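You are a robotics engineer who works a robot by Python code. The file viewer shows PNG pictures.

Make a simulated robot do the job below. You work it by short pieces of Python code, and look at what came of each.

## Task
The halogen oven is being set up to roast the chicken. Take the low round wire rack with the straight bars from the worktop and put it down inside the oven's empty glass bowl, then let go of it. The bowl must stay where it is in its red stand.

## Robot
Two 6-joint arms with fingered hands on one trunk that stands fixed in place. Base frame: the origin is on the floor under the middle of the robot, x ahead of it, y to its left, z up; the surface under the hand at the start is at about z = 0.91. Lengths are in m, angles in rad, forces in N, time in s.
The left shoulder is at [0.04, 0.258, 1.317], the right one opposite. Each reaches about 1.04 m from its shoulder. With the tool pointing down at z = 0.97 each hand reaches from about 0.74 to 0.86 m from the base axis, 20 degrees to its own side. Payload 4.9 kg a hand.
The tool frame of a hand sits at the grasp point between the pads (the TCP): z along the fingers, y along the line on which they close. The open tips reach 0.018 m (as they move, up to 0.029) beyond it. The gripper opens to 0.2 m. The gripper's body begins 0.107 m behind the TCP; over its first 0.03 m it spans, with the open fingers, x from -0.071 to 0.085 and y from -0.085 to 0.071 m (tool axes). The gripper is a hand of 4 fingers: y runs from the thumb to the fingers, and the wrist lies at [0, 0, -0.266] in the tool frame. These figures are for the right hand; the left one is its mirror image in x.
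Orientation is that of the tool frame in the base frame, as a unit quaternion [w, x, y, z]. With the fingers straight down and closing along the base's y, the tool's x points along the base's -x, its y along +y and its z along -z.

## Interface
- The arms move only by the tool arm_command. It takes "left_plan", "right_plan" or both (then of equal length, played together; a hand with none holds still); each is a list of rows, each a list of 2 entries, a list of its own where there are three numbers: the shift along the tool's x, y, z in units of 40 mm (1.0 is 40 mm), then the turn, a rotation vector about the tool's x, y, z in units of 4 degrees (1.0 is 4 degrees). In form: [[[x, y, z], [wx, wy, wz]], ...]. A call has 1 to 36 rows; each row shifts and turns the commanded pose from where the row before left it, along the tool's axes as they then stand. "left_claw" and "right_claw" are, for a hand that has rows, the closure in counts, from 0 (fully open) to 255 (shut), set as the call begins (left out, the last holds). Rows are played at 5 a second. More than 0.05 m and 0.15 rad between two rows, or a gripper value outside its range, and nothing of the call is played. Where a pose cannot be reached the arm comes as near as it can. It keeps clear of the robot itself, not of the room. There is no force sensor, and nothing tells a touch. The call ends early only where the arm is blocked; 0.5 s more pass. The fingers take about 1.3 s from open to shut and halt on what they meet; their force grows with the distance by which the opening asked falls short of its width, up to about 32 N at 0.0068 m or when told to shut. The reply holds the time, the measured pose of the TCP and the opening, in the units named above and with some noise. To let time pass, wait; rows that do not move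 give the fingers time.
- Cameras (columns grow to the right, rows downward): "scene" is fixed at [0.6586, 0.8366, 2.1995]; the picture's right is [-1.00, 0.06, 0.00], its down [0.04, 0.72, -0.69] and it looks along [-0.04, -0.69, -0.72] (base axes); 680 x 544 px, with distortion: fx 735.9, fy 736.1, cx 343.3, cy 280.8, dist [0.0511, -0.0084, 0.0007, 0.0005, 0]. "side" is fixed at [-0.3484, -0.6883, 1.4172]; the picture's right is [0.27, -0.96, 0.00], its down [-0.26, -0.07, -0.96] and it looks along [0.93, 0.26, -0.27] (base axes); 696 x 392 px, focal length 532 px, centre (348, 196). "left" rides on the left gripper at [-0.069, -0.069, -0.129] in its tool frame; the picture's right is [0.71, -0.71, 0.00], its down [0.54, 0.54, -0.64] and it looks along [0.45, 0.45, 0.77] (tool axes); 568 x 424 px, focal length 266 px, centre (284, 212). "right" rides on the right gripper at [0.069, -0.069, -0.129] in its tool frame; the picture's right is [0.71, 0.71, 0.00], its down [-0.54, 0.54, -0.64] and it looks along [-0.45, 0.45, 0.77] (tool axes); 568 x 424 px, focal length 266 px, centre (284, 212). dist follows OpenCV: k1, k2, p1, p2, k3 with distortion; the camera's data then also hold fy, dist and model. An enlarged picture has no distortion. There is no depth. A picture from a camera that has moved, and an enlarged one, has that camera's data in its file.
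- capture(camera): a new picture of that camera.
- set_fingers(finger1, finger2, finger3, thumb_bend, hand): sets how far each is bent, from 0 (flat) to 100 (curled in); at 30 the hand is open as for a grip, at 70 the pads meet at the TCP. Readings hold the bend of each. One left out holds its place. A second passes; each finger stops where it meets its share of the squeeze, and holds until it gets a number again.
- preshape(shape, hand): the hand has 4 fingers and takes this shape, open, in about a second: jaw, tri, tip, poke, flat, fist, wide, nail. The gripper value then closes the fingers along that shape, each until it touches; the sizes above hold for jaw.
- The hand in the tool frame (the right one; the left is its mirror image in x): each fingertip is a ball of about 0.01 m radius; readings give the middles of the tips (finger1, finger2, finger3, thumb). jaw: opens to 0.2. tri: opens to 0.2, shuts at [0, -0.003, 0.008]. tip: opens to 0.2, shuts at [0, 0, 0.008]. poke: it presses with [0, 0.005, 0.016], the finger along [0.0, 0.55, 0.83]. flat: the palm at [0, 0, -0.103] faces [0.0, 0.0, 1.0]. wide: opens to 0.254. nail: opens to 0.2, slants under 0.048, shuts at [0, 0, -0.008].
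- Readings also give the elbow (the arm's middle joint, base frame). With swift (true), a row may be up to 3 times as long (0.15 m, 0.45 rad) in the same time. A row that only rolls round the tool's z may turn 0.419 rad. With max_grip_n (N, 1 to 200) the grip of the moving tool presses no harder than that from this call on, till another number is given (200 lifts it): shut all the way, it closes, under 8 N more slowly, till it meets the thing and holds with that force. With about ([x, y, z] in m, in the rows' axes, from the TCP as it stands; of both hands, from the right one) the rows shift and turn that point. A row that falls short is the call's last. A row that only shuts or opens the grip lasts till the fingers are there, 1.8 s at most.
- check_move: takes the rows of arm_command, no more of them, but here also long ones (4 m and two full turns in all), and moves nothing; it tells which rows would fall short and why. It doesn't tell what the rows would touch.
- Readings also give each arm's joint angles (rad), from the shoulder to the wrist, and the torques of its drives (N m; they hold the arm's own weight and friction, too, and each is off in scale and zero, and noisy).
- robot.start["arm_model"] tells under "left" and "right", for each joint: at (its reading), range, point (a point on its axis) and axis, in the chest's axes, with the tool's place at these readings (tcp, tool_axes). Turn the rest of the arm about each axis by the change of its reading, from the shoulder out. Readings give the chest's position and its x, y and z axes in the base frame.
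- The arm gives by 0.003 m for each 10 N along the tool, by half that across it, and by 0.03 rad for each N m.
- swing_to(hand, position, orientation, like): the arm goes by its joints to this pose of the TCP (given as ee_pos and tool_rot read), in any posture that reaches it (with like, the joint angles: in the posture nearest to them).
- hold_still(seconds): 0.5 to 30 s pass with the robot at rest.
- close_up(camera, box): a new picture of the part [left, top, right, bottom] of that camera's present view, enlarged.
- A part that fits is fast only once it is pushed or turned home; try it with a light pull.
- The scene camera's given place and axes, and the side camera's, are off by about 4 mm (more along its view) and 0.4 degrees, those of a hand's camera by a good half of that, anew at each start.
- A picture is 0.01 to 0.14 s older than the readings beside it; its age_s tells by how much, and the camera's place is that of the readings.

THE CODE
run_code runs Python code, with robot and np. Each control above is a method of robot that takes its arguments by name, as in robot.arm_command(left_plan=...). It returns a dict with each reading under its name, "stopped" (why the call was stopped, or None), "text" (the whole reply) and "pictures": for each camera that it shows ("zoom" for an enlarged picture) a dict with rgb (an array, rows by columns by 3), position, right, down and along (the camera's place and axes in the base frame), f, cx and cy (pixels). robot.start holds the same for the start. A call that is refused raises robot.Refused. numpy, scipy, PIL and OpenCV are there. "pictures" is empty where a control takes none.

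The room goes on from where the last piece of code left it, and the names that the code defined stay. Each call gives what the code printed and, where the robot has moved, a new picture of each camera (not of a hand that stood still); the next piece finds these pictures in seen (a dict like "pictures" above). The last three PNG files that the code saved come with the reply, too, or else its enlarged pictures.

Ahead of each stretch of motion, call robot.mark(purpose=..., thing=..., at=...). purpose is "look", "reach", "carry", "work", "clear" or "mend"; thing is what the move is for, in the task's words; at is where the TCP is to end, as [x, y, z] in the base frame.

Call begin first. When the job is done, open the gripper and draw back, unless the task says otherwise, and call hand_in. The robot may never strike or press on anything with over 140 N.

Request:
begin()

```text
The code runs in /workdir/runs/start0.
clock: 0.0
left_ee_pos: [0.3283, 0.3645, 1.3416]
left_tool_rot: [0.0, 0.0, 1.0, 0.0]
left_finger_gap: 0.1998
left_shape: jaw
left_bend: [30.0, 30.0, 30.0, 30.0]
left_fingertips: [[-0.1096, 0.0, 0.0081], [-0.0005, 0.1095, 0.0071], [0.1104, -0.0005, 0.0077], [-0.0007, -0.11, 0.0077]]
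left_joint angles: [0.422, 2.515, 0.0, 2.159, -1.134, 1.815, -1.808]
left_joint torques: [5.91, 9.79, -0.45, -9.92, -0.01, -0.02, -0.16]
left_elbow: [-0.0564, 0.4776, 1.605]
right_ee_pos: [0.3814, -0.4349, 1.3415]
right_tool_rot: [0.0, 0.265, 0.964, -0.001]
right_finger_gap: 0.1995
right_shape: jaw
right_bend: [30.0, 30.0, 30.0, 30.0]
right_fingertips: [[0.1082, 0.0005, 0.008], [-0.0001, 0.1089, 0.0076], [-0.1092, -0.0004, 0.008], [-0.0006, -0.1102, 0.0076]]
right_joint angles: [0.298, 2.353, 0.0, 1.967, -1.368, 1.927, 1.761]
right_joint torques: [9.41, 13.98, -0.19, -9.17, -0.11, 0.06, 0.0]
right_elbow: [-0.0058, -0.5238, 1.5776]
chest position: [-0.0011, 0.0004, 1.3172]
chest axes: [[1.0, 0.0, 0.0], [0.0, 1.0, 0.0], [0.0, 0.0, 1.0]]
at 0 s; pictures: scene, right, left, side
```

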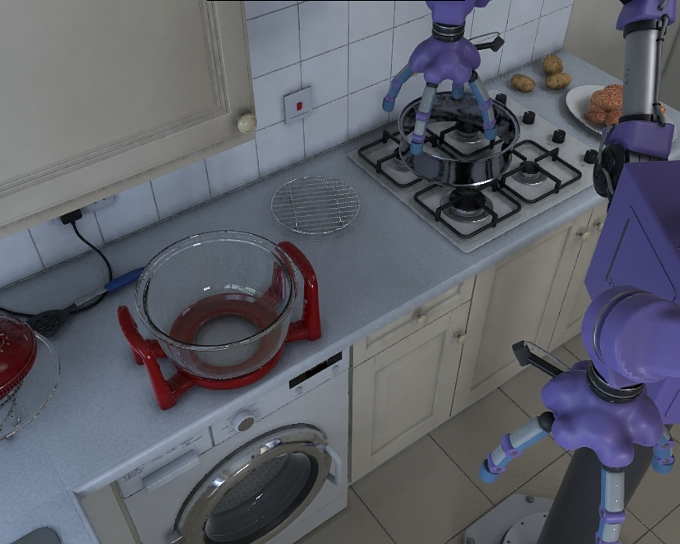

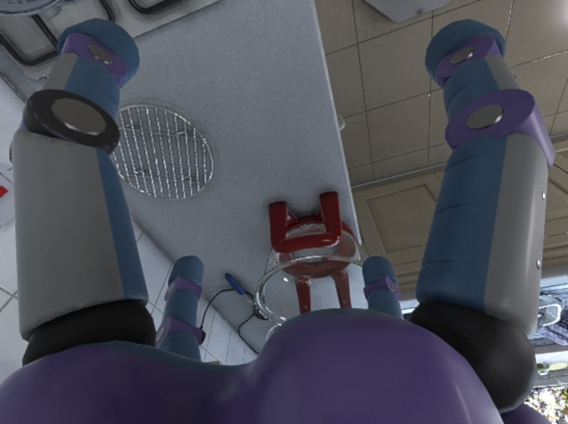

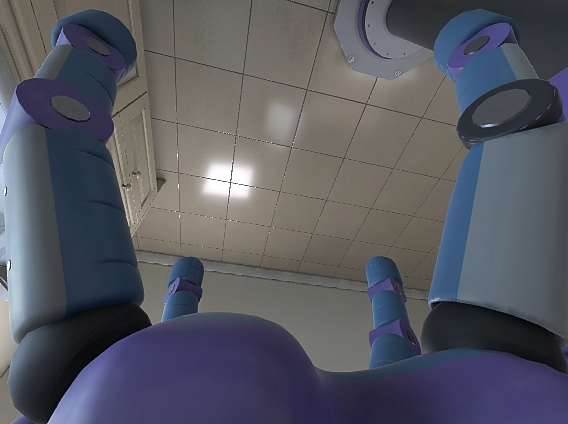

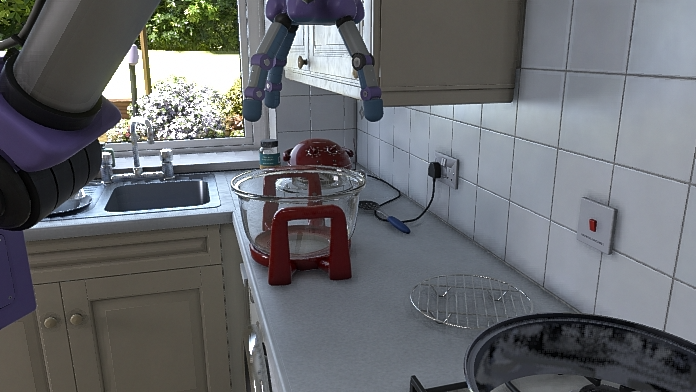

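```python
import numpy as np, json
from PIL import Image
print(robot.start.keys())
print(robot.start['arm_model'])
for k,v in robot.start['pictures'].items():
    print(k,{a:(b if a!='rgb' else b.shape) for a,b in v.items()})
z1=robot.close_up(camera='scene',box=[255,155,375,251])
z2=robot.close_up(camera='side',box=[400,255,545,345])
z3=robot.close_up(camera='right',box=[100,90,230,210])
for i,z in enumerate([z1,z2,z3]):
    p=z['pictures']['zoom']; print({a:(b if a!='rgb' else b.shape) for a,b in p.items()})
    Image.fromarray(p['rgb']).save(f'z{i}.png')
```

```text
dict_keys(['stopped', 'text', 'clock', 'left_ee_pos', 'left_tool_rot', 'left_finger_gap', 'left_shape', 'left_bend', 'left_fingertips', 'left_joint angles', 'left_joint torques', 'left_elbow', 'right_ee_pos', 'right_tool_rot', 'right_finger_gap', 'right_shape', 'right_bend', 'right_fingertips', 'right_joint angles', 'right_joint torques', 'right_elbow', 'chest position', 'chest axes', 'pictures', 'arm_model'])
{'left': {'at': [0.42289, 2.51502, 0.0, 2.15897, -1.13534, 1.81532, -1.80816], 'range': [[-1.15192, 2.96706], [-0.40143, 2.56563], [0.0, 0.0], [0.03491, 2.51327], [-2.86234, 2.86234], [-2.86234, 2.86234], [-3.00197, 3.00197]], 'point': [[0.04, 0.1816, 0.0], [0.04, 0.2581, 0.0], [0.0028, 0.3237, 0.0827], [-0.0542, 0.4769, 0.2891], [0.0734, 0.4515, 0.308], [0.3286, 0.3634, 0.2894], [0.3286, 0.3634, 0.2344]], 'axis': [[0.0, -1.0, 0.0], [0.9119, 0.0, 0.4103], [0.0, 0.0, 0.0], [0.2406, 0.8101, -0.5347], [-0.9431, 0.3254, 0.0686], [-0.2036, 0.8416, 0.5002], [0.0, 0.0, 1.0]], 'slides': [False, False, False, False, False, False, False], 'tcp': [0.3286, 0.3634, 0.0237], 'tool_axes': [[-1.0, 0.0, 0.0], [0.0, 1.0, 0.0], [0.0, 0.0, -1.0]]}, 'right': {'at': [0.29863, 2.35323, 0.0, 1.96786, -1.36834, 1.92632, 1.76069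], 'range': [[-1.15192, 2.96706], [-0.40143, 2.56563], [0.0, 0.0], [0.03491, 2.51327], [-2.86234, 2.86234], [-2.86234, 2.86234], [-3.00197, 3.00197]], 'point': [[0.04, -0.1817, 0.0], [0.04, -0.2581, 0.0], [0.0168, -0.3375, 0.0754], [-0.0061, -0.5228, 0.2611], [0.1222, -0.5093, 0.2865], [0.3823, -0.4351, 0.2894], [0.3823, -0.4351, 0.2344]], 'axis': [[0.0, -1.0, 0.0], [-0.9558, 0.0, -0.2942], [0.0, 0.0, 0.0], [-0.2086, 0.705, 0.6779], [0.9616, 0.2742, 0.0107], [0.2934, 0.8148, -0.5001], [-0.0001, 0.0001, -1.0]], 'slides': [False, False, False, False, False, False, False], 'tcp': [0.3823, -0.4351, 0.0237], 'tool_axes': [[-0.86, 0.5103, 0.0002], [0.5103, 0.86, 0.0001], [-0.0001, 0.0001, -1.0]]}}
scene {'position': array([0.6586, 0.8366, 2.1995]), 'right': array([-0.9984,  0.057 ,  0.    ]), 'down': array([ 0.0412,  0.7219, -0.6908]), 'along': array([-0.0394, -0.6897, -0.7231]), 'f': 735.9, 'cx': 343.3, 'cy': 280.8, 'fy': 736.1, 'dist': array([ 0.0511, -0.0084,  0.0007,  0.0005,  0.    ]), 'model': 'radial', 'age_s': 0.099, 'rgb': (544, 680, 3)}
right {'position': array([ 0.2882, -0.4603,  1.4703]), 'right': array([-0.248 ,  0.9688,  0.0025]), 'down': array([0.7424, 0.1884, 0.6429]), 'along': array([ 0.6223,  0.1613, -0.7659]), 'f': 265.6, 'cx': 284.0, 'cy': 212.0, 'age_s': 0.039, 'rgb': (424, 568, 3)}
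left {'position': array([0.3977, 0.2945, 1.4701]), 'right': array([-7.068e-01, -7.074e-01, -1.000e-04]), 'down': array([-0.542 ,  0.5415,  0.6426]), 'along': array([-0.4545,  0.4543, -0.7661]), 'f': 265.6, 'cx': 284.0, 'cy': 212.0, 'age_s': 0.036, 'rgb': (424, 568, 3)}
side {'position': array([-0.3484, -0.6883,  1.4172]), 'right': array([ 0.2737, -0.9618,  0.    ]), 'down': array([-0.2617, -0.0745, -0.9623]), 'along': array([ 0.9255,  0.2634, -0.2721]), 'f': 531.5, 'cx': 348.0, 'cy': 196.0, 'age_s': 0.034, 'rgb': (392, 696, 3)}
{'position': array([0.6586, 0.8366, 2.1995]), 'right': array([-0.9984,  0.057 ,  0.    ]), 'down': array([ 0.0412,  0.7219, -0.6908]), 'along': array([-0.0394, -0.6897, -0.7231]), 'f': 4172.1, 'cx': 500.1, 'cy': 712.9, 'age_s': 0.099, 'rgb': (545, 680, 3)}
{'position': array([-0.3484, -0.6883,  1.4172]), 'right': array([ 0.2737, -0.9618,  0.    ]), 'down': array([-0.2617, -0.0745, -0.9623]), 'along': array([ 0.9255,  0.2634, -0.2721]), 'f': 2315.2, 'cx': -194.3, 'cy': -257.0, 'age_s': 0.034, 'rgb': (392, 696, 3)}
{'position': array([ 0.2882, -0.4603,  1.4703]), 'right': array([-0.248 ,  0.9688,  0.0025]), 'down': array([0.7424, 0.1884, 0.6429]), 'along': array([ 0.6223,  0.1613, -0.7659]), 'f': 938.5, 'cx': 704.5, 'cy': 431.1, 'age_s': 0.039, 'rgb': (424, 568, 3)}
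at 0 s; pictures: z0.png, z1.png, z2.png
```

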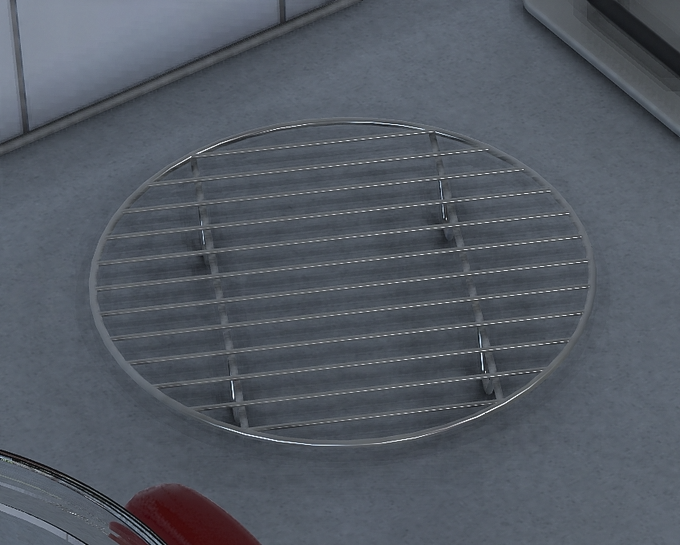

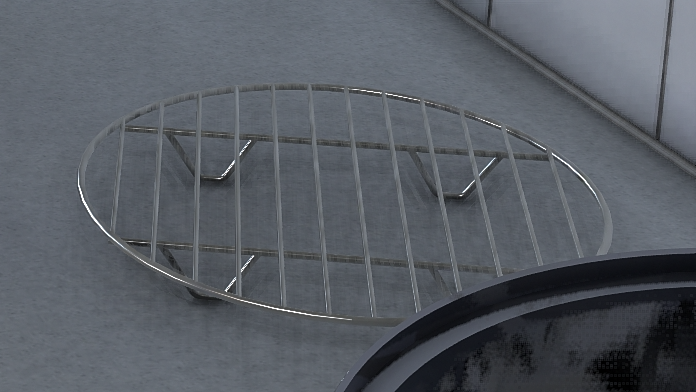

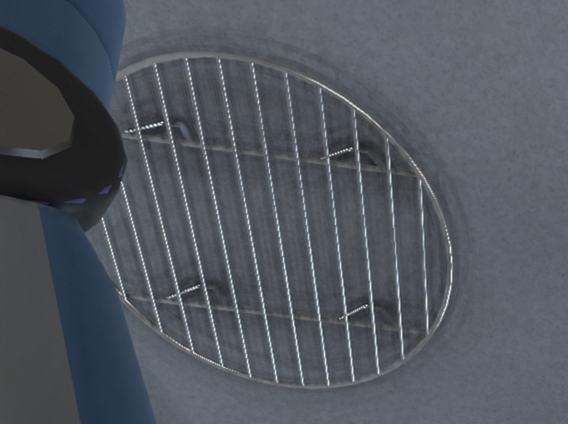

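```python
Z={'rs':z1['pictures']['zoom'],'rd':z2['pictures']['zoom'],'rr':z3['pictures']['zoom']}
b1=robot.close_up(camera='scene',box=[100,215,340,420])
b2=robot.close_up(camera='side',box=[190,145,440,295])
b3=robot.close_up(camera='right',box=[230,175,400,330])
for i,(k,z) in enumerate(zip(['bs','bd','br'],[b1,b2,b3])):
    p=z['pictures']['zoom']; Z[k]=p; print({a:(b if a!='rgb' else b.shape) for a,b in p.items()})
    Image.fromarray(p['rgb']).save(f'b{i}.png')
```

```text
{'position': array([0.6586, 0.8366, 2.1995]), 'right': array([-0.9984,  0.057 ,  0.    ]), 'down': array([ 0.0412,  0.7219, -0.6908]), 'along': array([-0.0394, -0.6897, -0.7231]), 'f': 1960.7, 'cx': 666.7, 'cy': 175.2, 'age_s': 0.099, 'rgb': (545, 680, 3)}
{'position': array([-0.3484, -0.6883,  1.4172]), 'right': array([ 0.2737, -0.9618,  0.    ]), 'down': array([-0.2617, -0.0745, -0.9623]), 'along': array([ 0.9255,  0.2634, -0.2721]), 'f': 1389.1, 'cx': 434.2, 'cy': 133.3, 'age_s': 0.034, 'rgb': (392, 696, 3)}
{'position': array([ 0.2882, -0.4603,  1.4703]), 'right': array([-0.248 ,  0.9688,  0.0025]), 'down': array([0.7424, 0.1884, 0.6429]), 'along': array([ 0.6223,  0.1613, -0.7659]), 'f': 726.6, 'cx': 199.2, 'cy': 101.2, 'age_s': 0.039, 'rgb': (424, 568, 3)}
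at 0 s; pictures: b0.png, b1.png, b2.png
```

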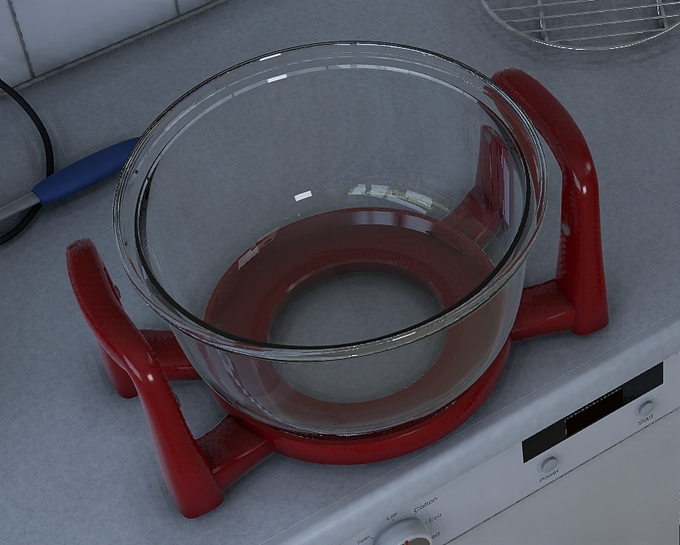

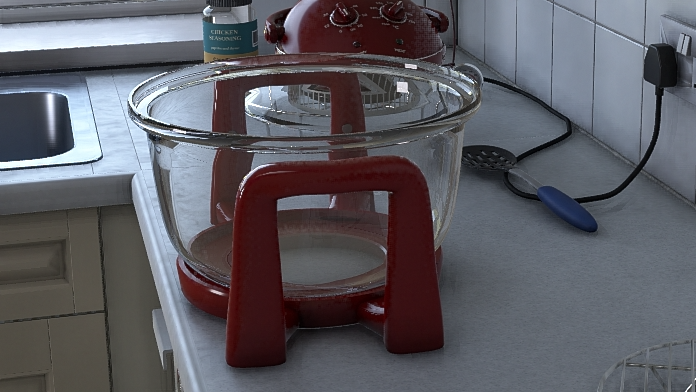

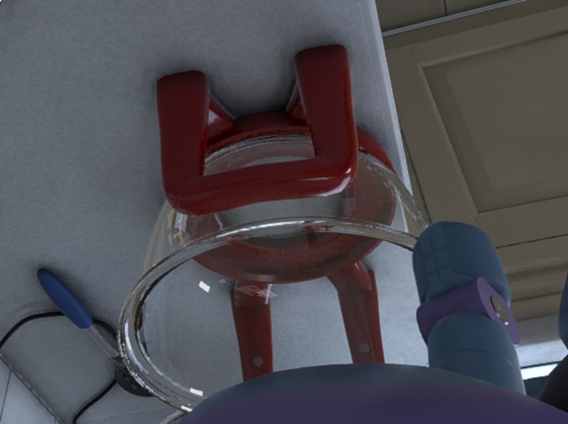

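```python
from scipy.optimize import least_squares
from scipy.spatial.transform import Rotation as R
import cv2
def ray(p,u,v):
    x=(u-p['cx'])/p['f']; y=(v-p['cy'])/p.get('fy',p['f'])
    if 'dist' in p and p['dist'] is not None:
        K=np.array([[p['f'],0,p['cx']],[0,p.get('fy',p['f']),p['cy']],[0,0,1]])
        x,y=cv2.undistortPoints(np.array([[[u,v]]],float),K,np.array(p['dist']))[0,0]
    d=np.array(p['along'])+x*np.array(p['right'])+y*np.array(p['down'])
    return np.array(p['position']),d/np.linalg.norm(d)
def onz(p,u,v,z):
    o,d=ray(p,u,v); return o+d*(z-o[2])/d[2]
def proj(p,X):
    X=np.atleast_2d(X)-p['position']
    x=X@p['right']/(X@p['along']); y=X@p['down']/(X@p['along'])
    if 'dist' in p:
        k1,k2,p1,p2,k3=p['dist']; r2=x*x+y*y; s=1+k1*r2+k2*r2**2
        x,y=x*s+2*p1*x*y+p2*(r2+2*x*x), y*s+p1*(r2+2*y*y)+2*p2*x*y
    return np.c_[p['cx']+p['f']*x,p['cy']+p.get('fy',p['f'])*y]
def tri(obs):
    A=np.zeros((3,3));b=np.zeros(3)
    for p,u,v in obs:
        o,d=ray(p,u,v); M=np.eye(3)-np.outer(d,d); A+=M; b+=M@o
    X=np.linalg.solve(A,b)
    return X,[round(float(np.linalg.norm(np.cross(X-ray(p,u,v)[0],ray(p,u,v)[1]))),4) for p,u,v in obs]
def circ(c,r,n=720):
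    t=np.linspace(0,2*np.pi,n); return np.c_[c[0]+r*np.cos(t),c[1]+r*np.sin(t),np.full(n,c[2])]
def fitc(obs,x0):
    def res(x):
        out=[]
        for p,pts in obs:
            for u,v in pts:
                P=onz(p,u,v,x[2]); out.append(np.hypot(P[0]-x[0],P[1]-x[1])-x[3])
        return np.array(out)
    s=least_squares(res,x0); return s.x,s.fun
ro=[(Z['rs'],[(93,282),(340,121),(591,265),(345,443),(195,155),(432,131),(501,401),(245,432),(121,210),(560,195),(130,368),(567,342)]),
    (Z['rd'],[(80,180),(310,87),(608,228),(350,320),(122,241),(160,104),(510,130),(230,298),(580,176)]),
    (Z['rr'],[(450,260),(200,56),(320,386),(420,173),(125,298),(320,85),(192,352),(428,335)])]
x,f=fitc(ro,[.6,-.4,.94,.11]); print(x,np.round(f,4))
for o in ro:
    for z in (0.93,0.94):
        P=np.array([onz(o[0],u,v,z) for u,v in o[1]])
        s=least_squares(lambda x:np.hypot(P[:,0]-x[0],P[:,1]-x[1])-x[2],[.6,-.4,.1]); print(z,s.x.round(4),np.abs(s.fun).max().round(4))
# cross bar ends
print('corners')
for a in [[(Z['rs'],195,155),(Z['rd'],552,157)],[(Z['rs'],245,430),(Z['rd'],124,128),(Z['rr'],428,333)],[(Z['rs'],501,401),(Z['rd'],113,240),(Z['rr'],421,176)]]:
    print(tri(a))
print('feet')
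for a in [[(Z['rs'],238,412),(Z['rd'],211,179)],[(Z['rs'],206,258),(Z['rd'],451,196)],[(Z['rs'],488,385),(Z['rd'],205,297)]]:
    print(tri(a))
bo=[(Z['bs'],[(113,215),(350,41),(548,195),(320,360),(150,125),(240,62),(480,72),(500,290),(165,318)]),
    (Z['bd'],[(128,105),(481,100),(300,55),(300,142),(200,134),(420,130),(200,64),(400,60)])]
x,f=fitc(bo,[.8,0,1.1,.16]); print(x,np.round(f,4))
```

```text
[ 0.64472779 -0.65906815  0.93118916  0.11620288] [ 0.0023 -0.0002 -0.0019 -0.0011  0.001  -0.0015 -0.0033 -0.0001  0.0027
  0.0001  0.0007 -0.0039  0.0013  0.0005  0.0008 -0.0003 -0.0013  0.001
  0.0017  0.0007  0.0008  0.0012  0.0026 -0.0026  0.0034 -0.0037  0.0038
 -0.0033 -0.0013]
0.93 [ 0.6469 -0.6614  0.1159] 0.0021
0.94 [ 0.647  -0.6496  0.115 ] 0.0021
0.93 [ 0.6478 -0.6592  0.1171] 0.0013
0.94 [ 0.6273 -0.6598  0.1147] 0.0013
0.93 [247.4236 477.0815 537.6907] 0.1025
0.94 [ 846.892  1637.8225 1844.0913] 0.1006
corners
(array([ 0.71502149, -0.75453726,  0.92916527]), [0.0005, 0.0005])
(array([ 0.69208764, -0.55467732,  0.92871381]), [0.0029, 0.0008, 0.0022])
(array([ 0.57562876, -0.56663657,  0.92932478]), [0.0033, 0.0007, 0.0027])
feet
(array([ 0.69762872, -0.59680424,  0.90433589]), [0.0003, 0.0003])
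(array([ 0.71174901, -0.7095292 ,  0.90338078]), [0.0004, 0.0004])
(array([ 0.58132218, -0.60747632,  0.90479849]), [0.0009, 0.0009])
[ 0.85742831 -0.21913269  1.09322988  0.1686881 ] [-0.0012  0.0006 -0.0016  0.0004  0.0009  0.0027 -0.0002  0.0016 -0.0002
 -0.0005 -0.0013 -0.0016  0.0009 -0.0037  0.0025  0.0046 -0.0037]
at 0 s; pictures: none, as the robot has not moved
```

```python
c1=robot.close_up(camera='scene',box=[465,400,565,500])
c2=robot.close_up(camera='side',box=[230,20,400,130])
c3=robot.close_up(camera='left',box=[140,240,230,330])
for i,(k,z) in enumerate(zip(['fs','fd','fl'],[c1,c2,c3])):
    p=z['pictures']['zoom']; Z[k]=p; print({a:(b if a!='rgb' else b.shape) for a,b in p.items()})
    Image.fromarray(p['rgb']).save(f'c{i}.png')
```

```text
{'position': array([0.6586, 0.8366, 2.1995]), 'right': array([-0.9984,  0.057 ,  0.    ]), 'down': array([ 0.0412,  0.7219, -0.6908]), 'along': array([-0.0394, -0.6897, -0.7231]), 'f': 4041.1, 'cx': -596.8, 'cy': -650.2, 'age_s': 0.099, 'rgb': (545, 680, 3)}
{'position': array([-0.3484, -0.6883,  1.4172]), 'right': array([ 0.2737, -0.9618,  0.    ]), 'down': array([-0.2617, -0.0745, -0.9623]), 'along': array([ 0.9255,  0.2634, -0.2721]), 'f': 1894.2, 'cx': 465.6, 'cy': 627.2, 'age_s': 0.034, 'rgb': (392, 696, 3)}
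{'position': array([0.3977, 0.2945, 1.4701]), 'right': array([-7.068e-01, -7.074e-01, -1.000e-04]), 'down': array([-0.542 ,  0.5415,  0.6426]), 'along': array([-0.4545,  0.4543, -0.7661]), 'f': 1251.4, 'cx': 750.4, 'cy': -131.9, 'age_s': 0.036, 'rgb': (424, 568, 3)}
at 0 s; pictures: c0.png, c1.png, c2.png
```

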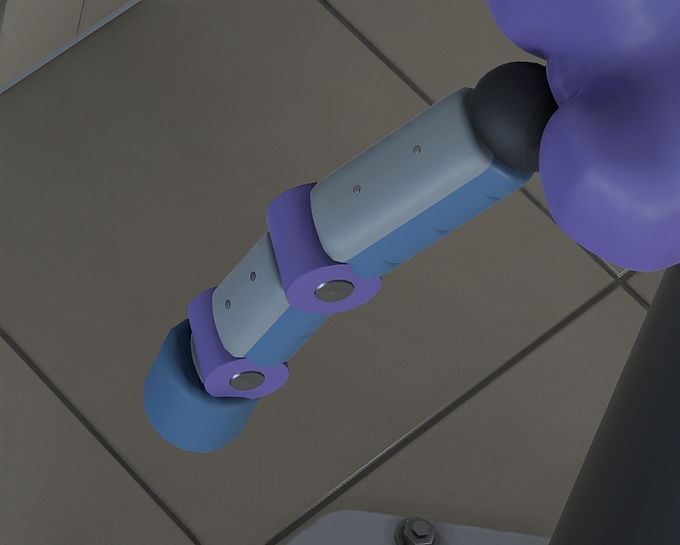

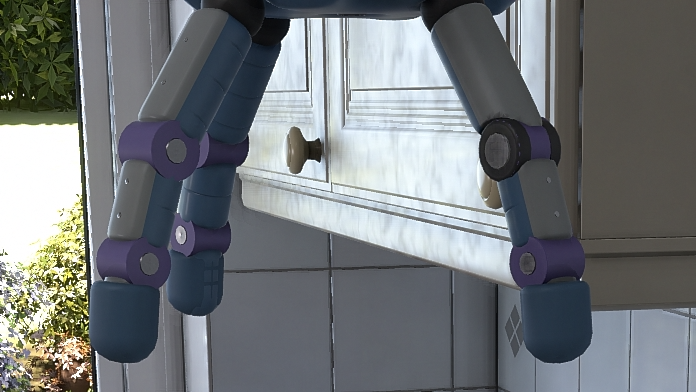

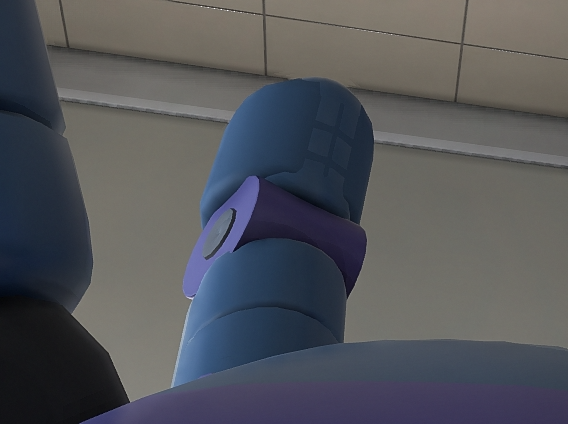

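```python
c1=robot.close_up(camera='side',box=[235,75,305,130])
c2=robot.close_up(camera='left',box=[40,0,160,90])
c3=robot.close_up(camera='side',box=[410,268,526,333])
for i,(k,z) in enumerate(zip(['fd2','fl2','rd2'],[c1,c2,c3])):
    p=z['pictures']['zoom']; Z[k]=p; print({a:(b if a!='rgb' else b.shape) for a,b in p.items()})
    Image.fromarray(p['rgb']).resize((p['rgb'].shape[1]*2,p['rgb'].shape[0]*2),Image.LANCZOS).save(f'c{i}.png')
S=robot.start['pictures']
print('front edge',onz(S['scene'],130,462,0.902),onz(S['scene'],600,197,0.902))
print('wall foot',onz(S['scene'],100,250,0.902),onz(S['scene'],380,130,0.902))
print('cab corner',tri([(S['scene'],256,138),(S['side'],381,104)]))
print('cab knob',tri([(S['scene'],247,122),(S['side'],357,65)]))
for z in (1.0,1.03,1.06):
    print('pot',z,onz(S['scene'],399,125,z).round(3),onz(S['scene'],520,125,z).round(3),onz(S['side'],465,360,z).round(3),onz(S['side'],580,314,z).round(3))
```

```text
{'position': array([-0.3484, -0.6883,  1.4172]), 'right': array([ 0.2737, -0.9618,  0.    ]), 'down': array([-0.2617, -0.0745, -0.9623]), 'along': array([ 0.9255,  0.2634, -0.2721]), 'f': 3788.4, 'cx': 903.9, 'cy': 862.4, 'age_s': 0.034, 'rgb': (392, 696, 3)}
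{'position': array([0.3977, 0.2945, 1.4701]), 'right': array([-7.068e-01, -7.074e-01, -1.000e-04]), 'down': array([-0.542 ,  0.5415,  0.6426]), 'along': array([-0.4545,  0.4543, -0.7661]), 'f': 1251.4, 'cx': 1150.8, 'cy': 998.8, 'age_s': 0.036, 'rgb': (424, 568, 3)}
{'position': array([-0.3484, -0.6883,  1.4172]), 'right': array([ 0.2737, -0.9618,  0.    ]), 'down': array([-0.2617, -0.0745, -0.9623]), 'along': array([ 0.9255,  0.2634, -0.2721]), 'f': 3189.2, 'cx': -372.0, 'cy': -431.0, 'age_s': 0.034, 'rgb': (392, 696, 3)}
front edge [1.03403097 0.0659306  0.902     ] [-0.12582702 -0.67560945  0.902     ]
wall foot [ 1.19558187 -0.54363037  0.902     ] [ 0.44119025 -1.02427874  0.902     ]
cab corner (array([ 0.76708447, -0.44350456,  1.29772254]), [0.0004, 0.0004])
cab knob (array([ 0.77657044, -0.38720217,  1.3765193 ]), [0.0014, 0.0014])
pot 1.0 [ 0.402 -0.905  1.   ] [ 0.063 -0.883  1.   ] [ 0.315 -0.667  1.   ] [ 0.499 -0.837  1.   ]
pot 1.03 [ 0.408 -0.861  1.03 ] [ 0.078 -0.84   1.03 ] [ 0.267 -0.669  1.03 ] [ 0.438 -0.826  1.03 ]
pot 1.06 [ 0.415 -0.817  1.06 ] [ 0.093 -0.797  1.06 ] [ 0.22 -0.67  1.06] [ 0.377 -0.815  1.06 ]
at 0 s; pictures: c0.png, c1.png, c2.png
```

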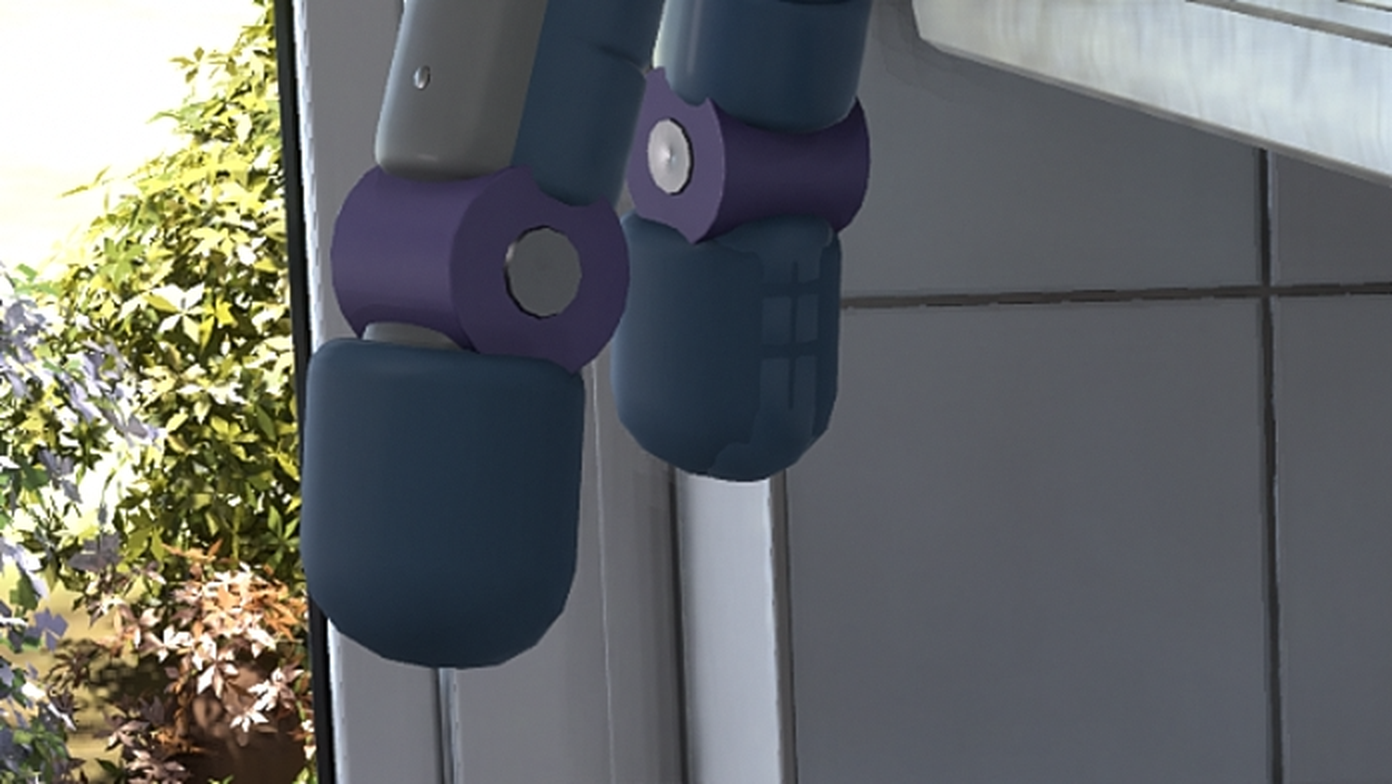

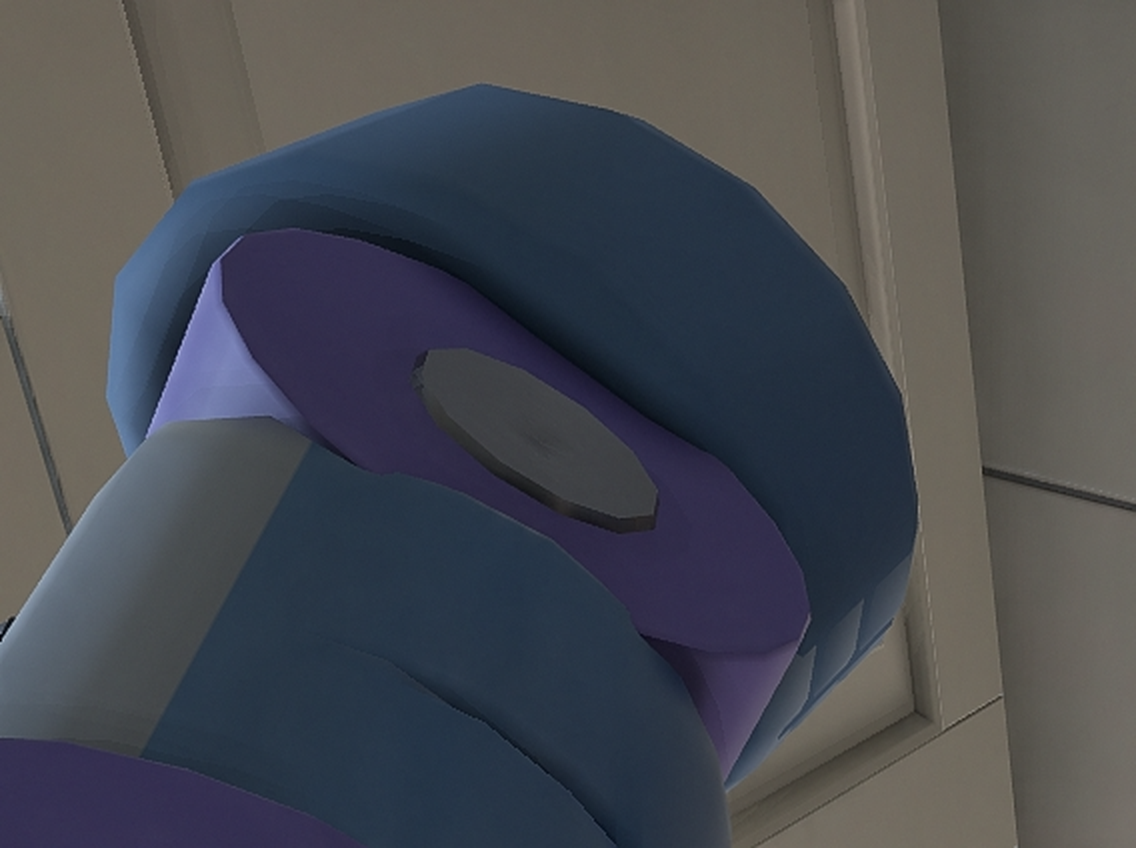

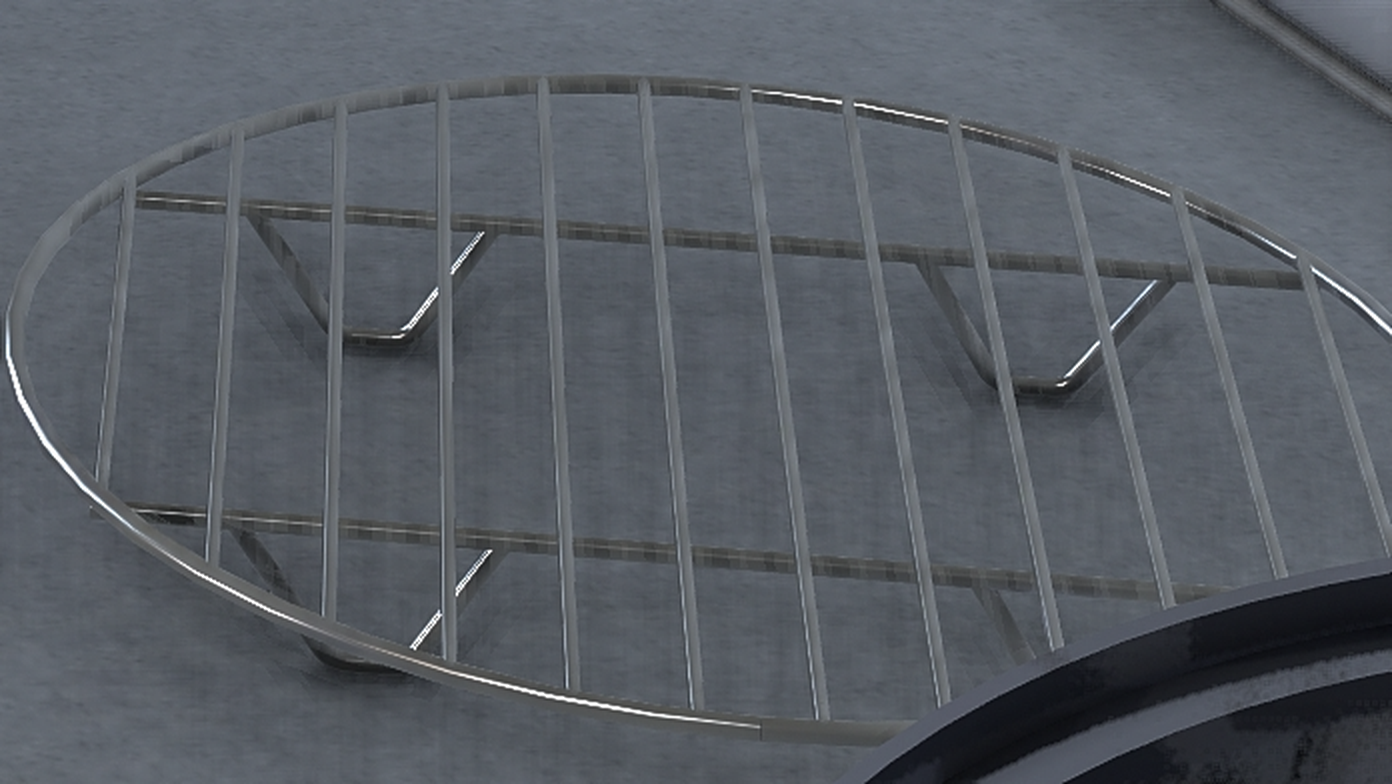

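```python
far=[(130,180),(238,131),(341,102),(443,87),(543,80),(644,82),(745,89),(848,101),(953,120),(1062,148),(1177,190),(1303,260)]
near=[(102,482),(212,560),(328,615),(450,657),(573,687),(698,708),(823,718),(945,700),(1057,647),(1168,603),(1281,575),(1388,550)]
zb=0.9325
F=np.array([onz(Z['rd2'],u/2,v/2,zb) for u,v in far]); N=np.array([onz(Z['rd2'],u/2,v/2,zb) for u,v in near])
ang=np.degrees(np.arctan2(*(F-N)[:,[1,0]].T)); print(ang.round(2))
a=np.radians(ang[2:10].mean()); eb=np.array([np.cos(a),np.sin(a),0]); en=np.array([-np.sin(a),np.cos(a),0])
off=((F+N)/2-np.array([0.646,-0.659,zb]))@en; print(off.round(4),np.diff(off).round(4),np.polyfit(np.arange(12)-5.5,off,1))

def q2R(q): return R.from_quat([q[1],q[2],q[3],q[0]])
def R2q(r):
    q=r.as_quat(); return [q[3],q[0],q[1],q[2]]
def toolR(yaw,lean=0,leandir=0):
    # yaw (deg): 0 = tool x along -x, y along +y; lean: fingers swing toward heading leandir
    r0=R.from_matrix(np.array([[-1,0,0],[0,1,0],[0,0,-1]]).T)
    ld=np.radians(leandir); ax=np.array([np.sin(ld),-np.cos(ld),0])
    return R.from_rotvec(ax*np.radians(lean))*R.from_euler('z',yaw,degrees=True)*r0
def rows_from(p0,r0,poses):
    rows=[]
    for p,r in poses:
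        d=r0.inv().apply(np.array(p)-p0)/0.04
        w=np.degrees((r0.inv()*r).as_rotvec())/4
        rows.append([[float(v) for v in d],[float(v) for v in w]]); p0,r0=np.array(p),r
    return rows
st=robot.start
P0=np.array(st['right_ee_pos']); R0=q2R(st['right_tool_rot'])
print(toolR(-30.7).as_matrix().round(3),R0.as_matrix().round(3),toolR(0,15,0).apply([0,0,1]))
for lean,x in [(0,0.857),(0,0.81),(0,0.80),(0,.79),(10,0.857),(13,0.857),(16,0.857)]:
    r=robot.check_move(right_plan=rows_from(P0,R0,[([x,-0.219,1.15],toolR(0,lean,2)),([x,-0.219,0.98],toolR(0,lean,2))]))
    print(lean,x,r['text'])
```

```text
[6.15 6.03 6.   6.02 6.03 6.04 6.07 6.09 6.07 6.04 6.05 5.71]
[ 0.1002  0.082   0.0639  0.0455  0.0274  0.0092 -0.009  -0.0272 -0.0454
 -0.0636 -0.0819 -0.0997] [-0.0182 -0.0181 -0.0183 -0.0181 -0.0182 -0.0181 -0.0183 -0.0181 -0.0182
 -0.0183 -0.0179] [-0.01818772  0.00010842]
[[-0.86   0.511  0.   ]
 [ 0.511  0.86   0.   ]
 [ 0.     0.    -1.   ]] [[-0.859  0.511 -0.001]
 [ 0.511  0.859 -0.002]
 [-0.001 -0.002 -1.   ]] [ 0.25881905  0.         -0.96592583]
0 0.857 right hand would fall short: row 1, 2 (row 1: joint 2 at its end (1 is at the shoulder); short by 0.488 m and 0.471 rad; no clear posture reaches the last pose from here; it does with the tool turned by [0.0, -0.524, 0.0] rad about the base axes)
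right fingertips at the last pose, as now bent (base frame): [[0.749, -0.218, 0.972], [0.858, -0.109, 0.972], [0.967, -0.218, 0.972], [0.858, -0.328, 0.971]]
0 0.81 right hand would fall short: row 1, 2 (row 1: joint 2 at its end (1 is at the shoulder); short by 0.447 m and 0.454 rad; another posture of the arm reaches the last pose)
right fingertips at the last pose, as now bent (base frame): [[0.702, -0.218, 0.972], [0.811, -0.109, 0.972], [0.92, -0.218, 0.972], [0.811, -0.328, 0.971]]
0 0.8 right hand would fall short: row 1, 2 (row 1: joint 2 at its end (1 is at the shoulder); short by 0.44 m and 0.454 rad; another posture of the arm reaches the last pose)
right fingertips at the last pose, as now bent (base frame): [[0.692, -0.218, 0.972], [0.801, -0.109, 0.972], [0.91, -0.218, 0.972], [0.801, -0.328, 0.971]]
0 0.79 right hand would fall short: row 1, 2 (row 1: joint 2 at its end (1 is at the shoulder); short by 0.432 m and 0.454 rad; another posture of the arm reaches the last pose)
right fingertips at the last pose, as now bent (base frame): [[0.682, -0.218, 0.972], [0.791, -0.109, 0.972], [0.9, -0.218, 0.972], [0.791, -0.328, 0.971]]
10 0.857 right hand would fall short: row 1, 2 (row 1: joint 2 at its end (1 is at the shoulder); short by 0.484 m and 0.489 rad; no clear posture reaches the last pose from here; it does with the tool turned by [0.0, -0.262, 0.0] rad about the base axes)
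right fingertips at the last pose, as now bent (base frame): [[0.752, -0.218, 0.953], [0.859, -0.109, 0.973], [0.967, -0.218, 0.991], [0.859, -0.328, 0.971]]
13 0.857 right hand would fall short: row 1, 2 (row 1: joint 2 at its end (1 is at the shoulder); short by 0.483 m and 0.506 rad; another posture of the arm reaches the last pose)
right fingertips at the last pose, as now bent (base frame): [[0.753, -0.218, 0.947], [0.859, -0.109, 0.973], [0.966, -0.218, 0.997], [0.86, -0.328, 0.971]]
16 0.857 right hand would fall short: row 1, 2 (row 1: joint 2 at its end (1 is at the shoulder); short by 0.482 m and 0.524 rad; another posture of the arm reaches the last pose)
right fingertips at the last pose, as now bent (base frame): [[0.755, -0.218, 0.942], [0.86, -0.109, 0.973], [0.965, -0.218, 1.002], [0.86, -0.328, 0.971]]
at 0 s; pictures: scene, side
```

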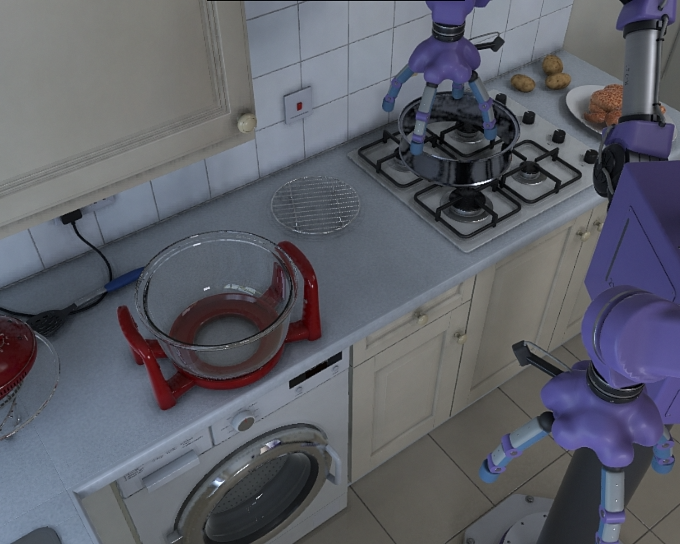

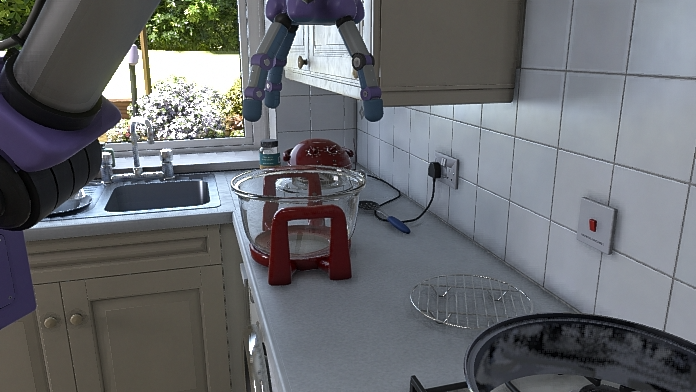

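```python
AM=robot.start['arm_model']['right']; CH=np.array(robot.start['chest position'])
at=np.array(AM['at']); rng=np.array(AM['range']); PT=np.array(AM['point']); AX=np.array(AM['axis'])
def fk(q):
    Rm=np.eye(3); t=np.zeros(3); pts=[]
    for i in range(7):
        pts.append(Rm@PT[i]+t+CH)
        if i==2: continue
        a=AX[i]/np.linalg.norm(AX[i]); Ri=R.from_rotvec(a*(q[i]-at[i])).as_matrix()
        t=Rm@(PT[i]-Ri@PT[i])+t; Rm=Rm@Ri
    return Rm@np.array(AM['tcp'])+t+CH, R.from_matrix(Rm@np.array(AM['tool_axes']).T), np.array(pts)
idx=[0,1,3,4,5,6]
def ik(p,r,q0,bound=True):
    def res(x):
        q=np.zeros(7); q[idx]=x; pp,rr,_=fk(q)
        return np.r_[pp-p,0.3*(rr*r.inv()).as_rotvec()]
    x0=np.clip(np.array(q0)[idx],rng[idx,0]+1e-3,rng[idx,1]-1e-3)
    s=least_squares(res,x0,bounds=(rng[idx,0],rng[idx,1]) if bound else (-np.inf,np.inf),max_nfev=80)
    q=np.zeros(7); q[idx]=s.x; return q,np.linalg.norm(s.fun)
def allik(p,r,n=30):
    rs=np.random.RandomState(0); out=[]
    for k in range(n):
        q,e=ik(np.array(p),r,rs.uniform(rng[:,0],rng[:,1]))
        if e<1e-3 and not any(np.abs(q-o).max()<0.05 for o in out): out.append(q)
    return out
for name,p,r in [('rack',[0.646,-0.659,0.947],toolR(6,15,6)),('rack0',[0.646,-0.659,0.947],toolR(6)),('bowl hi',[0.857,-0.219,1.15],toolR(0,15,2)),('bowl lo',[0.857,-0.219,0.99],toolR(0,15,2)),('bowl lo0',[0.805,-0.219,0.99],toolR(0,0,2))]:
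    print(name)
    for q in allik(p,r): print('  ',q.round(2),'elbow',fk(q)[2][3].round(3),'wrist',fk(q)[2][5].round(3))
```

```text
rack
   [-1.02  2.34  0.    1.14 -0.51  0.8   0.73] elbow [ 0.278 -0.525  1.426] wrist [ 0.578 -0.666  1.204]
   [ 0.6   0.8   0.    1.14  1.41 -1.96 -1.34] elbow [ 0.214 -0.525  1.121] wrist [ 0.578 -0.666  1.204]
rack0
   [0.9  0.64 0.   0.8  2.73 2.24 0.23] elbow [ 0.293 -0.48   1.156] wrist [ 0.646 -0.659  1.213]
   [ 0.9   0.64  0.    0.8   1.19 -2.24 -1.31] elbow [ 0.293 -0.48   1.156] wrist [ 0.646 -0.659  1.213]
bowl hi
   [ 1.38 -0.05  0.    0.61  2.39  2.13  0.88] elbow [ 0.411 -0.239  1.277] wrist [ 0.788 -0.221  1.407]
   [ 1.38 -0.05  0.    0.61  0.72 -2.13 -0.79] elbow [ 0.411 -0.239  1.277] wrist [ 0.788 -0.221  1.407]
bowl lo
   [ 1.15 -0.05  0.    0.63  2.54  1.84  1.03] elbow [ 0.393 -0.239  1.195] wrist [ 0.788 -0.221  1.247]
   [ 1.15 -0.05  0.    0.63  0.56 -1.84 -0.95] elbow [ 0.393 -0.239  1.196] wrist [ 0.788 -0.221  1.247]
bowl lo0
   [ 1.29 -0.05  0.    0.38  2.43  2.06  0.92] elbow [ 0.406 -0.239  1.247] wrist [ 0.805 -0.219  1.256]
   [ 1.29 -0.05  0.    0.38  0.68 -2.06 -0.83] elbow [ 0.406 -0.239  1.247] wrist [ 0.805 -0.219  1.256]
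at 0 s; pictures: none, as the robot has not moved
```

```python
qs=np.array(robot.start['right_joint angles'])
qt,e=ik(np.array([0.60,-0.655,1.13]),toolR(186,12,6),[0.8,0.8,0,1.3,1.4,-2.2,1.8]); print(qt.round(2),e)
for s in np.linspace(0,1,11):
    p,r,pts=fk(qs+(qt-qs)*s); print(round(s,1),p.round(3),r.apply([0,0,1]).round(2),pts[3].round(2),pts[5].round(2))
robot.mark(purpose='reach',thing='the low round wire rack',at=[0.646,-0.659,0.947])
r=robot.set_fingers(finger1=0,finger2=59.4,finger3=100,thumb_bend=59.4,hand='right')
print(r['text'])
c=robot.close_up(camera='side',box=[230,0,400,135])
```

```text
[ 0.79  0.92  0.    1.31  1.92 -2.63  2.34] 1.0532538580293953e-12
0.0 [ 0.381 -0.435  1.341] [-0.  0. -1.] [-0.01 -0.52  1.58] [ 0.38 -0.43  1.61]
0.1 [ 0.476 -0.386  1.385] [ 0.37  0.35 -0.86] [-0.01 -0.56  1.54] [ 0.38 -0.48  1.61]
0.2 [ 0.554 -0.367  1.491] [ 0.67  0.58 -0.46] [ 0.   -0.59  1.49] [ 0.38 -0.52  1.61]
0.3 [ 0.601 -0.42   1.616] [0.84 0.54 0.05] [ 0.01 -0.61  1.45] [ 0.38 -0.56  1.6 ]
0.4 [ 0.618 -0.545  1.697] [0.88 0.22 0.42] [ 0.03 -0.62  1.4 ] [ 0.38 -0.6   1.59]
0.5 [ 0.623 -0.697  1.685] [ 0.85 -0.23  0.47] [ 0.05 -0.63  1.36] [ 0.4  -0.64  1.56]
0.6 [ 0.627 -0.812  1.581] [ 0.8  -0.57  0.19] [ 0.08 -0.63  1.31] [ 0.41 -0.66  1.53]
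0.7 [ 0.632 -0.847  1.429] [ 0.73 -0.64 -0.26] [ 0.11 -0.62  1.27] [ 0.44 -0.68  1.5 ]
0.8 [ 0.629 -0.805  1.286] [ 0.6  -0.46 -0.66] [ 0.15 -0.61  1.24] [ 0.47 -0.68  1.46]
0.9 [ 0.614 -0.727  1.187] [ 0.41 -0.18 -0.89] [ 0.19 -0.58  1.21] [ 0.5  -0.68  1.42]
1.0 [ 0.6   -0.655  1.13 ] [ 0.21  0.02 -0.98] [ 0.22 -0.55  1.18] [ 0.55 -0.66  1.39]
clock: 1.3
left_ee_pos: [0.3283, 0.3645, 1.3416]
left_tool_rot: [0.0, 0.0, 1.0, 0.0]
left_finger_gap: 0.1998
left_shape: jaw
left_bend: [30.0, 30.0, 30.0, 30.0]
left_fingertips: [[-0.1096, 0.0, 0.0081], [-0.0005, 0.1095, 0.0071], [0.1104, -0.0005, 0.0077], [-0.0007, -0.11, 0.0077]]
left_joint angles: [0.422, 2.515, 0.0, 2.159, -1.134, 1.815, -1.808]
left_joint torques: [5.73, 9.52, -0.3, -9.53, -0.02, 0.02, -0.13]
left_elbow: [-0.0564, 0.4776, 1.605]
right_ee_pos: [0.3814, -0.435, 1.3414]
right_tool_rot: [0.0, 0.265, 0.964, -0.001]
right_finger_gap: 0.1337
right_shape: fingers
right_bend: [0.0, 53.0, 53.0, 60.0]
right_fingertips: [[0.1393, 0.0009, -0.0091], [-0.0003, 0.0489, 0.0132], [-0.0491, 0.0004, 0.0131], [0.0003, -0.0448, 0.0126]]
right_joint angles: [0.298, 2.353, 0.0, 1.967, -1.368, 1.927, 1.761]
right_joint torques: [9.38, 14.43, 0.0, -9.42, -0.03, 0.03, 0.01]
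right_elbow: [-0.0058, -0.5238, 1.5776]
chest position: [-0.0011, 0.0004, 1.3172]
chest axes: [[1.0, 0.0, 0.0], [0.0, 1.0, 0.0], [0.0, 0.0, 1.0]]
at 1 s; pictures: scene, right, side, 023_zoom.png
```

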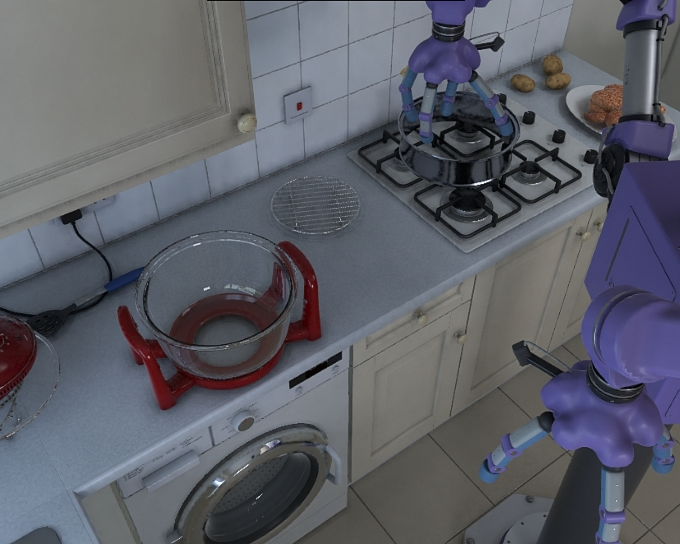

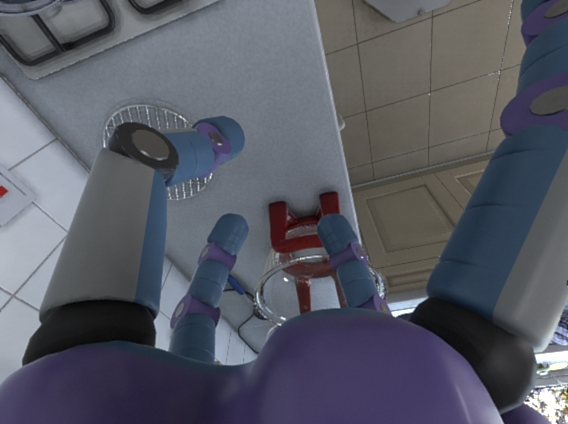

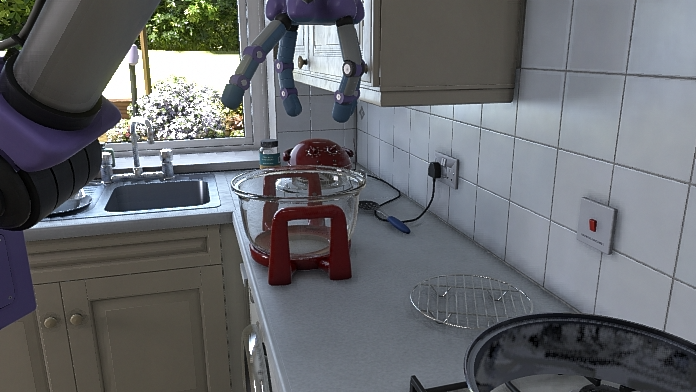

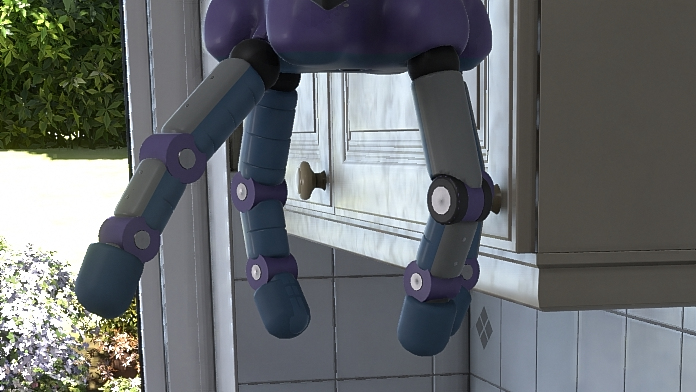

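```python
r=robot.capture(camera='right')
print(r['text']); print(r.keys())
```

```text
taken
dict_keys(['stopped', 'text', 'taken', 'pictures'])
at 1 s; pictures: none, as the robot has not moved
```

```python
def show(r):
    for k in ['stopped','clock','right_ee_pos','right_tool_rot','right_finger_gap','right_shape','right_bend','right_fingertips','right_joint angles','right_joint torques']:
        print(k,r.get(k))
r=robot.hold_still(seconds=0.5); show(r)
```

```text
stopped None
clock 1.8
right_ee_pos [0.3814, -0.4349, 1.3414]
right_tool_rot [0.0, 0.265, 0.964, -0.001]
right_finger_gap 0.1307
right_shape fingers
right_bend [0.0, 59.0, 67.0, 59.0]
right_fingertips [[0.1393, 0.0009, -0.0091], [-0.0001, 0.0368, 0.0092], [-0.0218, 0.0005, 0.0037], [0.0005, -0.0366, 0.0088]]
right_joint angles [0.298, 2.353, 0.0, 1.967, -1.368, 1.927, 1.761]
right_joint torques [9.42, 13.75, 0.25, -9.01, -0.13, 0.09, -0.06]
at 2 s; pictures: scene, side
```

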